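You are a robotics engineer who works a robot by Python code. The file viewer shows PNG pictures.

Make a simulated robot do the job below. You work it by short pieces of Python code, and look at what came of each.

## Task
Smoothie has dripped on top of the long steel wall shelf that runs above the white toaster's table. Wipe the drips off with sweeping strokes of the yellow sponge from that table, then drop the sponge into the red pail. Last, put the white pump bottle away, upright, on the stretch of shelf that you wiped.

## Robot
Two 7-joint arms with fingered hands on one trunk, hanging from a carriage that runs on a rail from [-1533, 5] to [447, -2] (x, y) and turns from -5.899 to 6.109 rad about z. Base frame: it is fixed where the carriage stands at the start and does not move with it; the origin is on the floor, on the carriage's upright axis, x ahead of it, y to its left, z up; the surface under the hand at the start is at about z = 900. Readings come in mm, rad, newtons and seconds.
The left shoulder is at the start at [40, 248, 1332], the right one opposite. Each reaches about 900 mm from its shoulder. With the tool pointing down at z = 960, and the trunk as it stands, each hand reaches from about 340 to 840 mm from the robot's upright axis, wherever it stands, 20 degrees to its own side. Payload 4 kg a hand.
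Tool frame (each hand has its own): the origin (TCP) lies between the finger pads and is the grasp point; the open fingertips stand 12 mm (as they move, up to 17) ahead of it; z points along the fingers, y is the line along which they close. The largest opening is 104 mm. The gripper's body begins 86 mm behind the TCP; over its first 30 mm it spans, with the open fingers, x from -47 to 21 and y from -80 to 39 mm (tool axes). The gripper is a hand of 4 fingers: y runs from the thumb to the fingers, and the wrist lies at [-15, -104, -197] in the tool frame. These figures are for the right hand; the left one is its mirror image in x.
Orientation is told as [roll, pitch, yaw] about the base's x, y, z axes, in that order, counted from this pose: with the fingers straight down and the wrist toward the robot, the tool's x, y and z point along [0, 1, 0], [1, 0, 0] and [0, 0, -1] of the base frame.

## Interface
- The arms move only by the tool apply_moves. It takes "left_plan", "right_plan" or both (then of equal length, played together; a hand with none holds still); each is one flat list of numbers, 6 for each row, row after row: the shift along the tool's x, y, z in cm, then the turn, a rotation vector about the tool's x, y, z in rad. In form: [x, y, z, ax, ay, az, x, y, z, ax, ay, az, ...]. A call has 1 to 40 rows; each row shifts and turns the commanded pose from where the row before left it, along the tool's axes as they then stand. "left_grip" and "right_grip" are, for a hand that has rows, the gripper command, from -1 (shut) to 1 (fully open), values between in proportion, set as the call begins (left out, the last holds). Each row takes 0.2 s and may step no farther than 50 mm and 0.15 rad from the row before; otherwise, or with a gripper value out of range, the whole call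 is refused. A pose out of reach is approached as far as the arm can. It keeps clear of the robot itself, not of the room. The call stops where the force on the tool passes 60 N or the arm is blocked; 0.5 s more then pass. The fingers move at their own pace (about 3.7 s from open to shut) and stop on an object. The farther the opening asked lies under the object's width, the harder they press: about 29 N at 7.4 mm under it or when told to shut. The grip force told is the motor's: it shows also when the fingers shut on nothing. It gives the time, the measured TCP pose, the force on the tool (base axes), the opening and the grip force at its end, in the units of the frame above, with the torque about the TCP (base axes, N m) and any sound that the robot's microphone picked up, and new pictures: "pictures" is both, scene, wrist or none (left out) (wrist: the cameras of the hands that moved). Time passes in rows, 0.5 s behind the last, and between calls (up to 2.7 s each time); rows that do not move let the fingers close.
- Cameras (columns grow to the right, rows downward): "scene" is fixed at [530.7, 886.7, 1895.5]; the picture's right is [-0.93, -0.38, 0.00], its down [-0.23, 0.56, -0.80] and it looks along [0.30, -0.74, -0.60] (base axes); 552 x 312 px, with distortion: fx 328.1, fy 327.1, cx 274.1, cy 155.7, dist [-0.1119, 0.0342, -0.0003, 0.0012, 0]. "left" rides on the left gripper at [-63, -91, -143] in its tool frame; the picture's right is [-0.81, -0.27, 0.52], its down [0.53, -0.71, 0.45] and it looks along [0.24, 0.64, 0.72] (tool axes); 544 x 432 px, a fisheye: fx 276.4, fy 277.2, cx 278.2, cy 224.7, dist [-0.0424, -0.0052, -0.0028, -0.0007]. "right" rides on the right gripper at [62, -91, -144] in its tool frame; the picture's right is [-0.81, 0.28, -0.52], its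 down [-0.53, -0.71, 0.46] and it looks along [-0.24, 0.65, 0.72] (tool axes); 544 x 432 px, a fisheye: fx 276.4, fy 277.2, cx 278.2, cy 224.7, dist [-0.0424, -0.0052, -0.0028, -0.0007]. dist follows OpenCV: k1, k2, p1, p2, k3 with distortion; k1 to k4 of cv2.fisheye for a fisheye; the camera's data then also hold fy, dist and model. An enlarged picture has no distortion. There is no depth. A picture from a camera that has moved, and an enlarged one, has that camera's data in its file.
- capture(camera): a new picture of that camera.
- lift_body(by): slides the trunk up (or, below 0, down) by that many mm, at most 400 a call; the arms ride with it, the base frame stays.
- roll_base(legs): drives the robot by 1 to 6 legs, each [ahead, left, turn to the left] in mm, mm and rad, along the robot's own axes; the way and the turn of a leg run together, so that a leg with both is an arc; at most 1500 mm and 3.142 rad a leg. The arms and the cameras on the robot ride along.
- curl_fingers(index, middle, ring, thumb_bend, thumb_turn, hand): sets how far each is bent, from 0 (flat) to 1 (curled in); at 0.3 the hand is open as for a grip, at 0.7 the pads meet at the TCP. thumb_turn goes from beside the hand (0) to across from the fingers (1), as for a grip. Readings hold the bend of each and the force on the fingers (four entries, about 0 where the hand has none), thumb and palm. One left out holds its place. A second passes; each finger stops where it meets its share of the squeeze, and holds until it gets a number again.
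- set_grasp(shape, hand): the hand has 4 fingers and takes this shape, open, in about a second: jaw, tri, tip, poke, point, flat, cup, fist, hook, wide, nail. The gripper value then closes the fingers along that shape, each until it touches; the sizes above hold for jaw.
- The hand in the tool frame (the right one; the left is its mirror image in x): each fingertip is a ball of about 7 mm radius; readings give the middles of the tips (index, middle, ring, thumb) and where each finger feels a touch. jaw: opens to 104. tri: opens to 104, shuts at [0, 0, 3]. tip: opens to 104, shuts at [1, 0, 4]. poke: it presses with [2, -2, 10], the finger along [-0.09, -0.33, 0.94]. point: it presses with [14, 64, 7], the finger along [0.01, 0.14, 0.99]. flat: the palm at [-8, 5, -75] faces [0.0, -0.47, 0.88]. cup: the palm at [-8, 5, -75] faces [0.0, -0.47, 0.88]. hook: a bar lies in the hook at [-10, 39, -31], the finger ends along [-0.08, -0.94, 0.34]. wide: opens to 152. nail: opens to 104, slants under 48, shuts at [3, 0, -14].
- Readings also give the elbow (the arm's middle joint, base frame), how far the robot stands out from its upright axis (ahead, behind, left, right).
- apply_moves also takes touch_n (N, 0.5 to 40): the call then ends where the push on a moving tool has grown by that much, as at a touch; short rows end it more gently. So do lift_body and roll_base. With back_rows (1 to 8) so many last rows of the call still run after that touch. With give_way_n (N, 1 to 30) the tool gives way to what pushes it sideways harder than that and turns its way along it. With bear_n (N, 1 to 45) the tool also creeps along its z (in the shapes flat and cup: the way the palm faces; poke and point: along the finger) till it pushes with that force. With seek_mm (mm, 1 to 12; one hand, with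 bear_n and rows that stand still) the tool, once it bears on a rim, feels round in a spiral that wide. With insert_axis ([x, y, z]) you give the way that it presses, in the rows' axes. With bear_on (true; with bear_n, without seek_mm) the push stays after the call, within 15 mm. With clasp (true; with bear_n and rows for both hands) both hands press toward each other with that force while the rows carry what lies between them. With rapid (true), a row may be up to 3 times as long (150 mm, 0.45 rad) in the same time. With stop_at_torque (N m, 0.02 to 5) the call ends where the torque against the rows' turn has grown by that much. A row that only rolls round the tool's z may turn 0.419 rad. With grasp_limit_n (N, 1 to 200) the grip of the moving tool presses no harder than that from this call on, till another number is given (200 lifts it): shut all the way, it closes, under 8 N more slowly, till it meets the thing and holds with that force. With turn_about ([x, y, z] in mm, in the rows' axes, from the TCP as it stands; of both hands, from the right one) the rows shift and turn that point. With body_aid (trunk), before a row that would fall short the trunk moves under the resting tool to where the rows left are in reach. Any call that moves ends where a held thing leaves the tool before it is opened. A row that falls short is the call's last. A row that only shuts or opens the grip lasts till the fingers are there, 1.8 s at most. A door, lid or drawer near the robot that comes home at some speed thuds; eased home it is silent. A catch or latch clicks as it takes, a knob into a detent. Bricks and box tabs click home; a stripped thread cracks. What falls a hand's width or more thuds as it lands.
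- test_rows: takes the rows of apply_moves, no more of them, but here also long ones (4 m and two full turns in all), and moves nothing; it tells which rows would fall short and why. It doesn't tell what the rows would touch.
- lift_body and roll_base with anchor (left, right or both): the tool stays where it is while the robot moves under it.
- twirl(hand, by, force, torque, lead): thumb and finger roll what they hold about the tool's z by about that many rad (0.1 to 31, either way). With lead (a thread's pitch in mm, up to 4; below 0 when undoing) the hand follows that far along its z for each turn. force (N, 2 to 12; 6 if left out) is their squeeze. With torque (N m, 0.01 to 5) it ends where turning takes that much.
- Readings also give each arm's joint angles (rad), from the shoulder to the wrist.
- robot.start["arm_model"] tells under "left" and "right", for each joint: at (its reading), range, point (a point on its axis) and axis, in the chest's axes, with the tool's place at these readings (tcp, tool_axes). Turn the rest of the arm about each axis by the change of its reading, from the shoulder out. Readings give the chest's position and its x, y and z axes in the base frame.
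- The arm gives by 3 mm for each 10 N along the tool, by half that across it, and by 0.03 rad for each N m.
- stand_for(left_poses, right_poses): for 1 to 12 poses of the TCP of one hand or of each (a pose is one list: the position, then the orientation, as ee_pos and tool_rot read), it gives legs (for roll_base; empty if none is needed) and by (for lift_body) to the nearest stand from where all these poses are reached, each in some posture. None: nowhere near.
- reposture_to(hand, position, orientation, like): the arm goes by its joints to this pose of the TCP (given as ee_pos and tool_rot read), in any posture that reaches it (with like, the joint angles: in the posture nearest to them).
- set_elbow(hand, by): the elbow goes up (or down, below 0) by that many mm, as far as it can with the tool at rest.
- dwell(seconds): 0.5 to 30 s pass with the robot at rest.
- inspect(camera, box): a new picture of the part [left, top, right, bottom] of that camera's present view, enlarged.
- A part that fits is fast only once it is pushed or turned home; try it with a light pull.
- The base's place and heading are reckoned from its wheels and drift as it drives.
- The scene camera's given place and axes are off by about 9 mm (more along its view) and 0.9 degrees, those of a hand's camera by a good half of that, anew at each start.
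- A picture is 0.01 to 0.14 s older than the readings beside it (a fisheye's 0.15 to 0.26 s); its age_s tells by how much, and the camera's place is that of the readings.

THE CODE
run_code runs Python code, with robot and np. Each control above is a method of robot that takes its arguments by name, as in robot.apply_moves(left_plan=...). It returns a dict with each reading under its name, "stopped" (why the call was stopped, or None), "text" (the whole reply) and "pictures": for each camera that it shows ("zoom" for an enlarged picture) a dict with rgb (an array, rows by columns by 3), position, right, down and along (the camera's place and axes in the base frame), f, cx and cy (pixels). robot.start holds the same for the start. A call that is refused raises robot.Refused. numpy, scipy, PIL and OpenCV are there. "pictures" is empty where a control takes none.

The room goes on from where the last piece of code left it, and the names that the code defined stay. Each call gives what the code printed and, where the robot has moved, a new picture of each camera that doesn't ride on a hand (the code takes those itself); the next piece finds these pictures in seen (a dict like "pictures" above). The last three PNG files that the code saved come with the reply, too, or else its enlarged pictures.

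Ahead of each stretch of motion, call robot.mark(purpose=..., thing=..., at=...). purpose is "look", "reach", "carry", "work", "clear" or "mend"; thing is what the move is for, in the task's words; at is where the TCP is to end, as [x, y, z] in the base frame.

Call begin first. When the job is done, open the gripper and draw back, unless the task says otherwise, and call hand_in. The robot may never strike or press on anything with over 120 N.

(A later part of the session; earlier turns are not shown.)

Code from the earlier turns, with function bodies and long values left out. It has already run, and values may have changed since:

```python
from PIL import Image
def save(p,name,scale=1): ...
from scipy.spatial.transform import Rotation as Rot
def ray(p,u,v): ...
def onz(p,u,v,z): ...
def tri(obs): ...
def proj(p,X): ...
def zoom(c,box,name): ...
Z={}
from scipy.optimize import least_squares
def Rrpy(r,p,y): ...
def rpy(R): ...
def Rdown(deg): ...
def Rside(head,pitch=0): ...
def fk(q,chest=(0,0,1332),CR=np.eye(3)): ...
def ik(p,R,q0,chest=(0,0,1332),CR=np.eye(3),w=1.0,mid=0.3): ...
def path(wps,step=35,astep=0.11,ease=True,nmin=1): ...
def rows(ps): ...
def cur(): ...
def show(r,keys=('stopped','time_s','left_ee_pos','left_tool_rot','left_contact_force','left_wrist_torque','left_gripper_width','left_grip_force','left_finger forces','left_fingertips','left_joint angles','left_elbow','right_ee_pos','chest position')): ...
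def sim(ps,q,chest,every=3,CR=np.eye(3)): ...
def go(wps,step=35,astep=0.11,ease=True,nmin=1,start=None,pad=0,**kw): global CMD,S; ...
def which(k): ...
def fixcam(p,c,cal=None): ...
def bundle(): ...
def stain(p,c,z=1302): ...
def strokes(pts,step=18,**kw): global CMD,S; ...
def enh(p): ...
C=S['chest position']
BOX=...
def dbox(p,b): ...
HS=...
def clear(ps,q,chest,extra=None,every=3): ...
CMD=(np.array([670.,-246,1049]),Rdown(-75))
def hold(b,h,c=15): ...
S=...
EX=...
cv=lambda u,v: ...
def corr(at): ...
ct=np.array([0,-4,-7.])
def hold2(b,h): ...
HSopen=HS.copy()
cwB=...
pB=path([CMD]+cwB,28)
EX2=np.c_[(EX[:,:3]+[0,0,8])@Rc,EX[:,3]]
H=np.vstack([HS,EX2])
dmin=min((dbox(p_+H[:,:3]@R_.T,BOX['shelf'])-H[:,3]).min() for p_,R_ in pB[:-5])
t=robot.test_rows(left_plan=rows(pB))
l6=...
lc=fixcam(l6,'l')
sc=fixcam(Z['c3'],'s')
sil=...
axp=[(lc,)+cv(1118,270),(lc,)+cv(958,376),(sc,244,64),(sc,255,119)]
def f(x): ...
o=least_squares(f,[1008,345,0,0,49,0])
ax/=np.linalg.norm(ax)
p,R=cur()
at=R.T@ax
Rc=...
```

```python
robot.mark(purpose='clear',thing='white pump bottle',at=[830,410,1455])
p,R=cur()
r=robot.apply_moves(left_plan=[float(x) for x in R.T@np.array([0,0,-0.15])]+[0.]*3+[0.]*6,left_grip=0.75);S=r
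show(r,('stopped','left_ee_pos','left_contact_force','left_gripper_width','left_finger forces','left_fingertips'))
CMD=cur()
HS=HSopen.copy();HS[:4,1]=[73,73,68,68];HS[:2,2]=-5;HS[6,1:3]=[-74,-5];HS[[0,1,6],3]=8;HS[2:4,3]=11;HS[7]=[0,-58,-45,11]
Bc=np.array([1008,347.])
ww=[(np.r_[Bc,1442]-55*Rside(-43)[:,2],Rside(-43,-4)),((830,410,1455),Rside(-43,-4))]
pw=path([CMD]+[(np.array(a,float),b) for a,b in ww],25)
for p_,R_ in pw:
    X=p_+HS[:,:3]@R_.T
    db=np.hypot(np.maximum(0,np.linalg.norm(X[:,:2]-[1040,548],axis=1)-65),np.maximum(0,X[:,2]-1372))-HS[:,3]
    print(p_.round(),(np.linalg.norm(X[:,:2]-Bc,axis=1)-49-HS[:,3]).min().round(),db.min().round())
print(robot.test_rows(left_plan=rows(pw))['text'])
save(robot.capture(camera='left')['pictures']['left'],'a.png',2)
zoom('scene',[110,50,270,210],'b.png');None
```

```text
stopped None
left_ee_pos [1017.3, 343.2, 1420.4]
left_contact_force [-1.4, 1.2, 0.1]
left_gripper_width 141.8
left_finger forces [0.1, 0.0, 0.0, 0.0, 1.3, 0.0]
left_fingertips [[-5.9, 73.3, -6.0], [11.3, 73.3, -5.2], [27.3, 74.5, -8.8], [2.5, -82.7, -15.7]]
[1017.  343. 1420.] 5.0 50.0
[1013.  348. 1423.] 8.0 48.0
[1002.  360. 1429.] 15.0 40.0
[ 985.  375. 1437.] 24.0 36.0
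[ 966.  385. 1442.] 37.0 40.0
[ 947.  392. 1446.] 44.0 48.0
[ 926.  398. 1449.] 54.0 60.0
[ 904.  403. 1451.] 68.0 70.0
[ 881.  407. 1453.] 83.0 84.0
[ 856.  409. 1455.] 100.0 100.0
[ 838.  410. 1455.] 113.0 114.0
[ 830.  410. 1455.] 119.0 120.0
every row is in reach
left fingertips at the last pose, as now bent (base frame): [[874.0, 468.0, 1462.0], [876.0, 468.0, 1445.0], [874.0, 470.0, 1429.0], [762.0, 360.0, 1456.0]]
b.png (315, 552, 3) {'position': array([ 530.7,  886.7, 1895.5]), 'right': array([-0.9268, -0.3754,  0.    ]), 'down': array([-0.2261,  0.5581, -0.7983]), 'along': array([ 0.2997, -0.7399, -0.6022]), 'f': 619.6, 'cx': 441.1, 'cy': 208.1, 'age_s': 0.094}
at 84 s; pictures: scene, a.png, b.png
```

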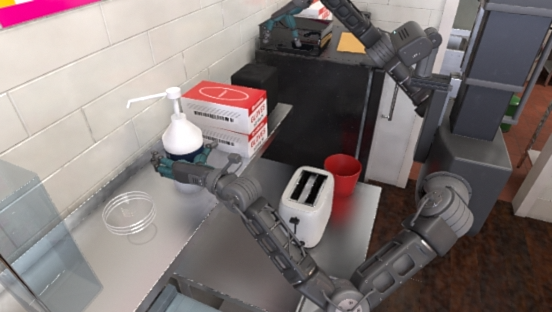

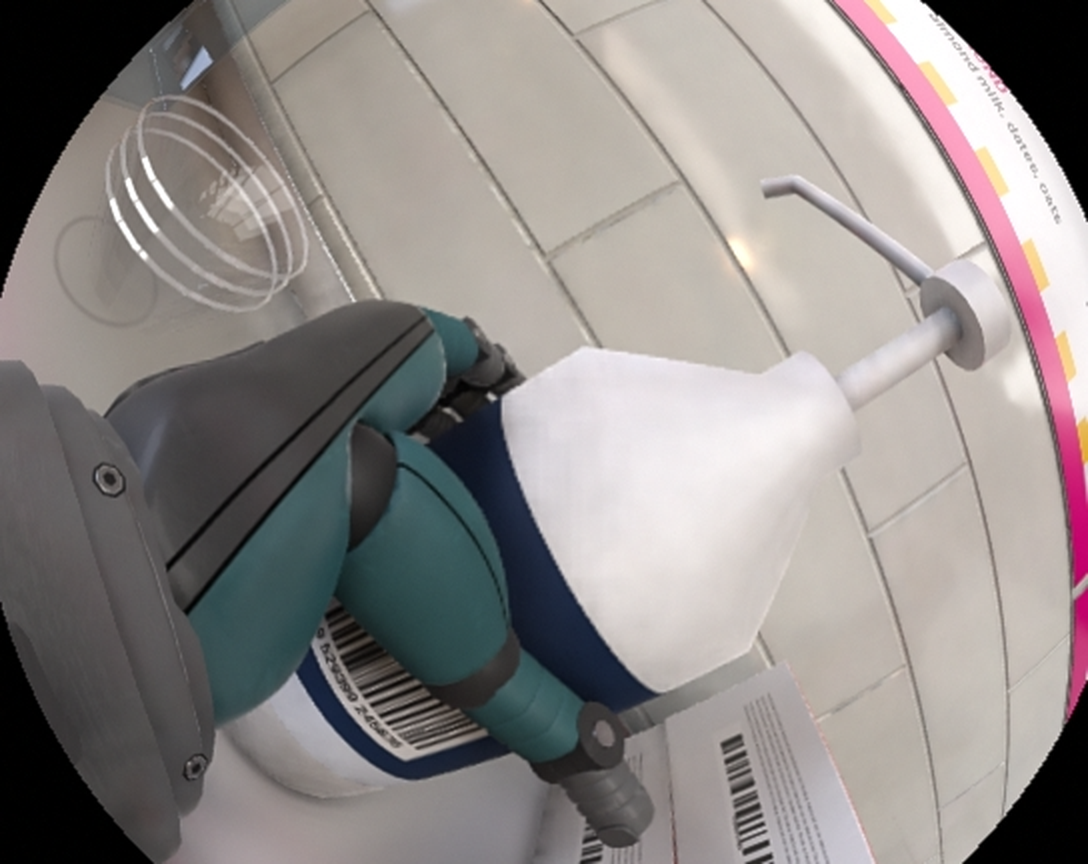

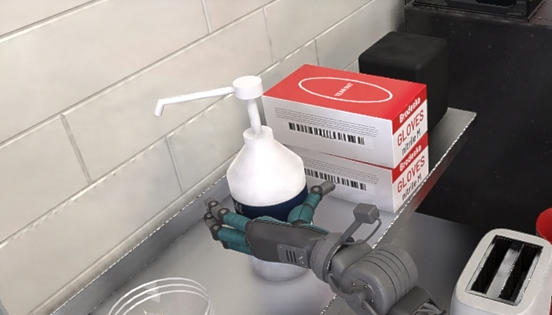

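```python
r=go(ww,step=25,pictures='wrist')
show(r)
save(r['pictures']['left'],'a.png',2)
Z['end']=zoom('scene',[90,60,290,250],'b.png')
zoom('right',[0,280,250,432],'c.png');None
```

```text
stopped None
time_s 88.6
left_ee_pos [828.1, 409.5, 1456.1]
left_tool_rot [-1.644, 0.001, 0.817]
left_contact_force [0.5, -0.3, 0.3]
left_wrist_torque [0.02, 0.02, 0.01]
left_gripper_width 132.0
left_grip_force 0.1
left_finger forces [0.1, 0.0, 0.0, 0.1, 0.0, 0.2]
left_fingertips [[-5.9, 73.3, -6.0], [11.3, 73.3, -5.2], [27.3, 74.5, -8.8], [-0.2, -74.1, -7.0]]
left_joint angles [0.103, 0.939, 0.592, 2.222, 0.991, -0.867, 1.829]
left_elbow [394.0, 520.9, 1158.7]
right_ee_pos [930.1, -148.6, 1560.1]
chest position [311.0, -0.3, 1332.4]
b.png (315, 552, 3) {'position': array([ 530.7,  886.7, 1895.5]), 'right': array([-0.9268, -0.3754,  0.    ]), 'down': array([-0.2261,  0.5581, -0.7983]), 'along': array([ 0.2997, -0.7399, -0.6022]), 'f': 517.7, 'cx': 415.3, 'cy': 158.2, 'age_s': 0.121}
c.png (544, 544, 3) {'position': array([ 838.3,  -87.6, 1702.8]), 'right': array([ 0.2763, -0.81  ,  0.5173]), 'down': array([-0.7109, -0.5344, -0.4571]), 'along': array([ 0.6467, -0.2414, -0.7236]), 'f': 266.6, 'cx': 571.5, 'cy': -27.8, 'age_s': 0.183}
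at 89 s; pictures: scene, a.png, b.png, c.png
```

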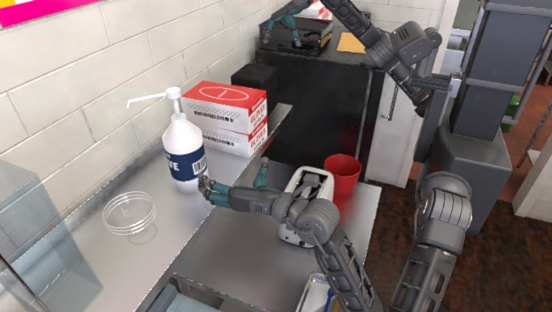

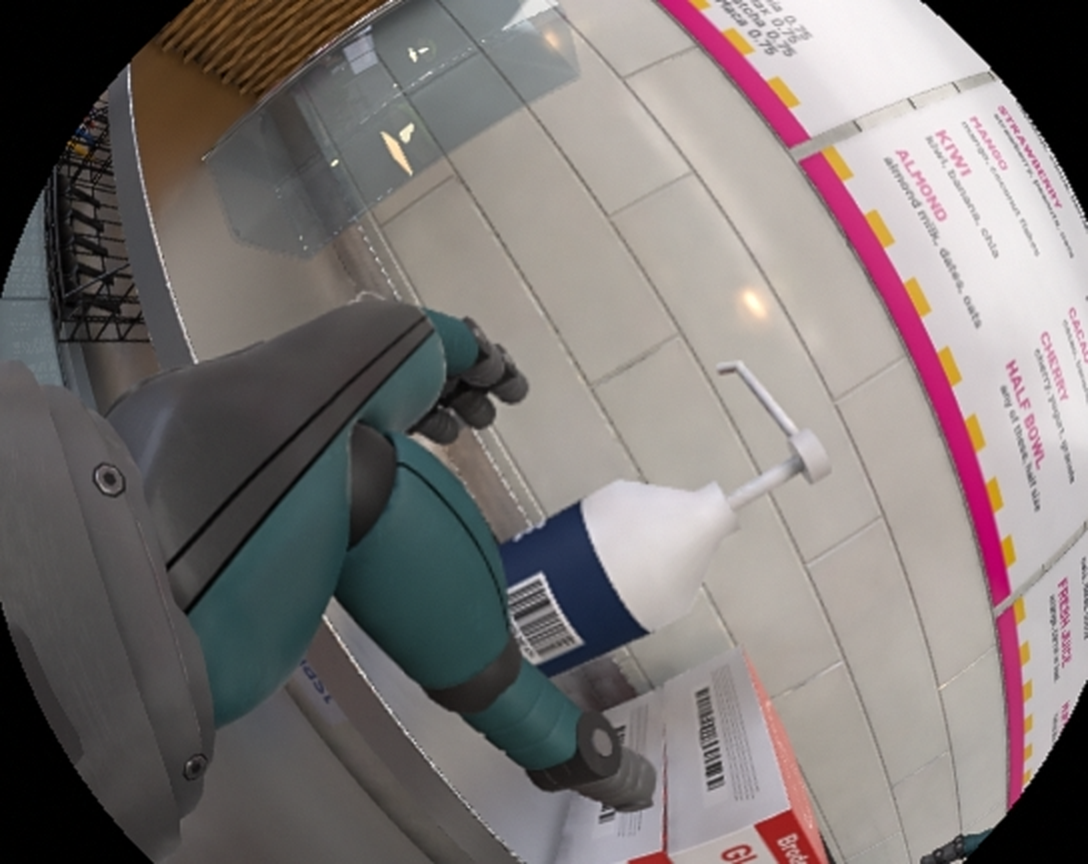

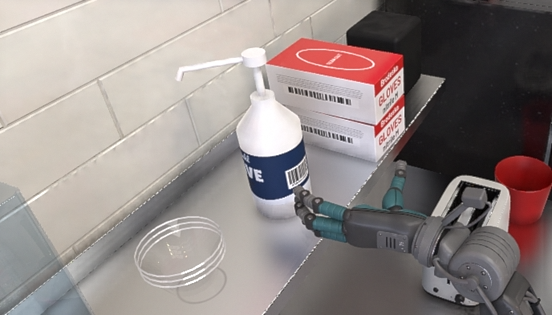

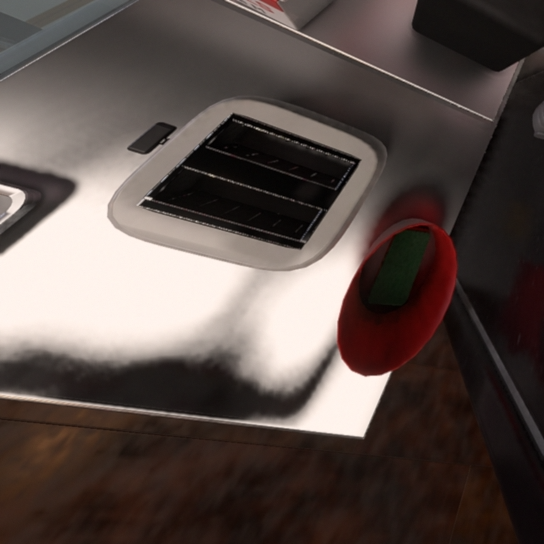

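Request:
hand_in()

```text
Handed in.
```

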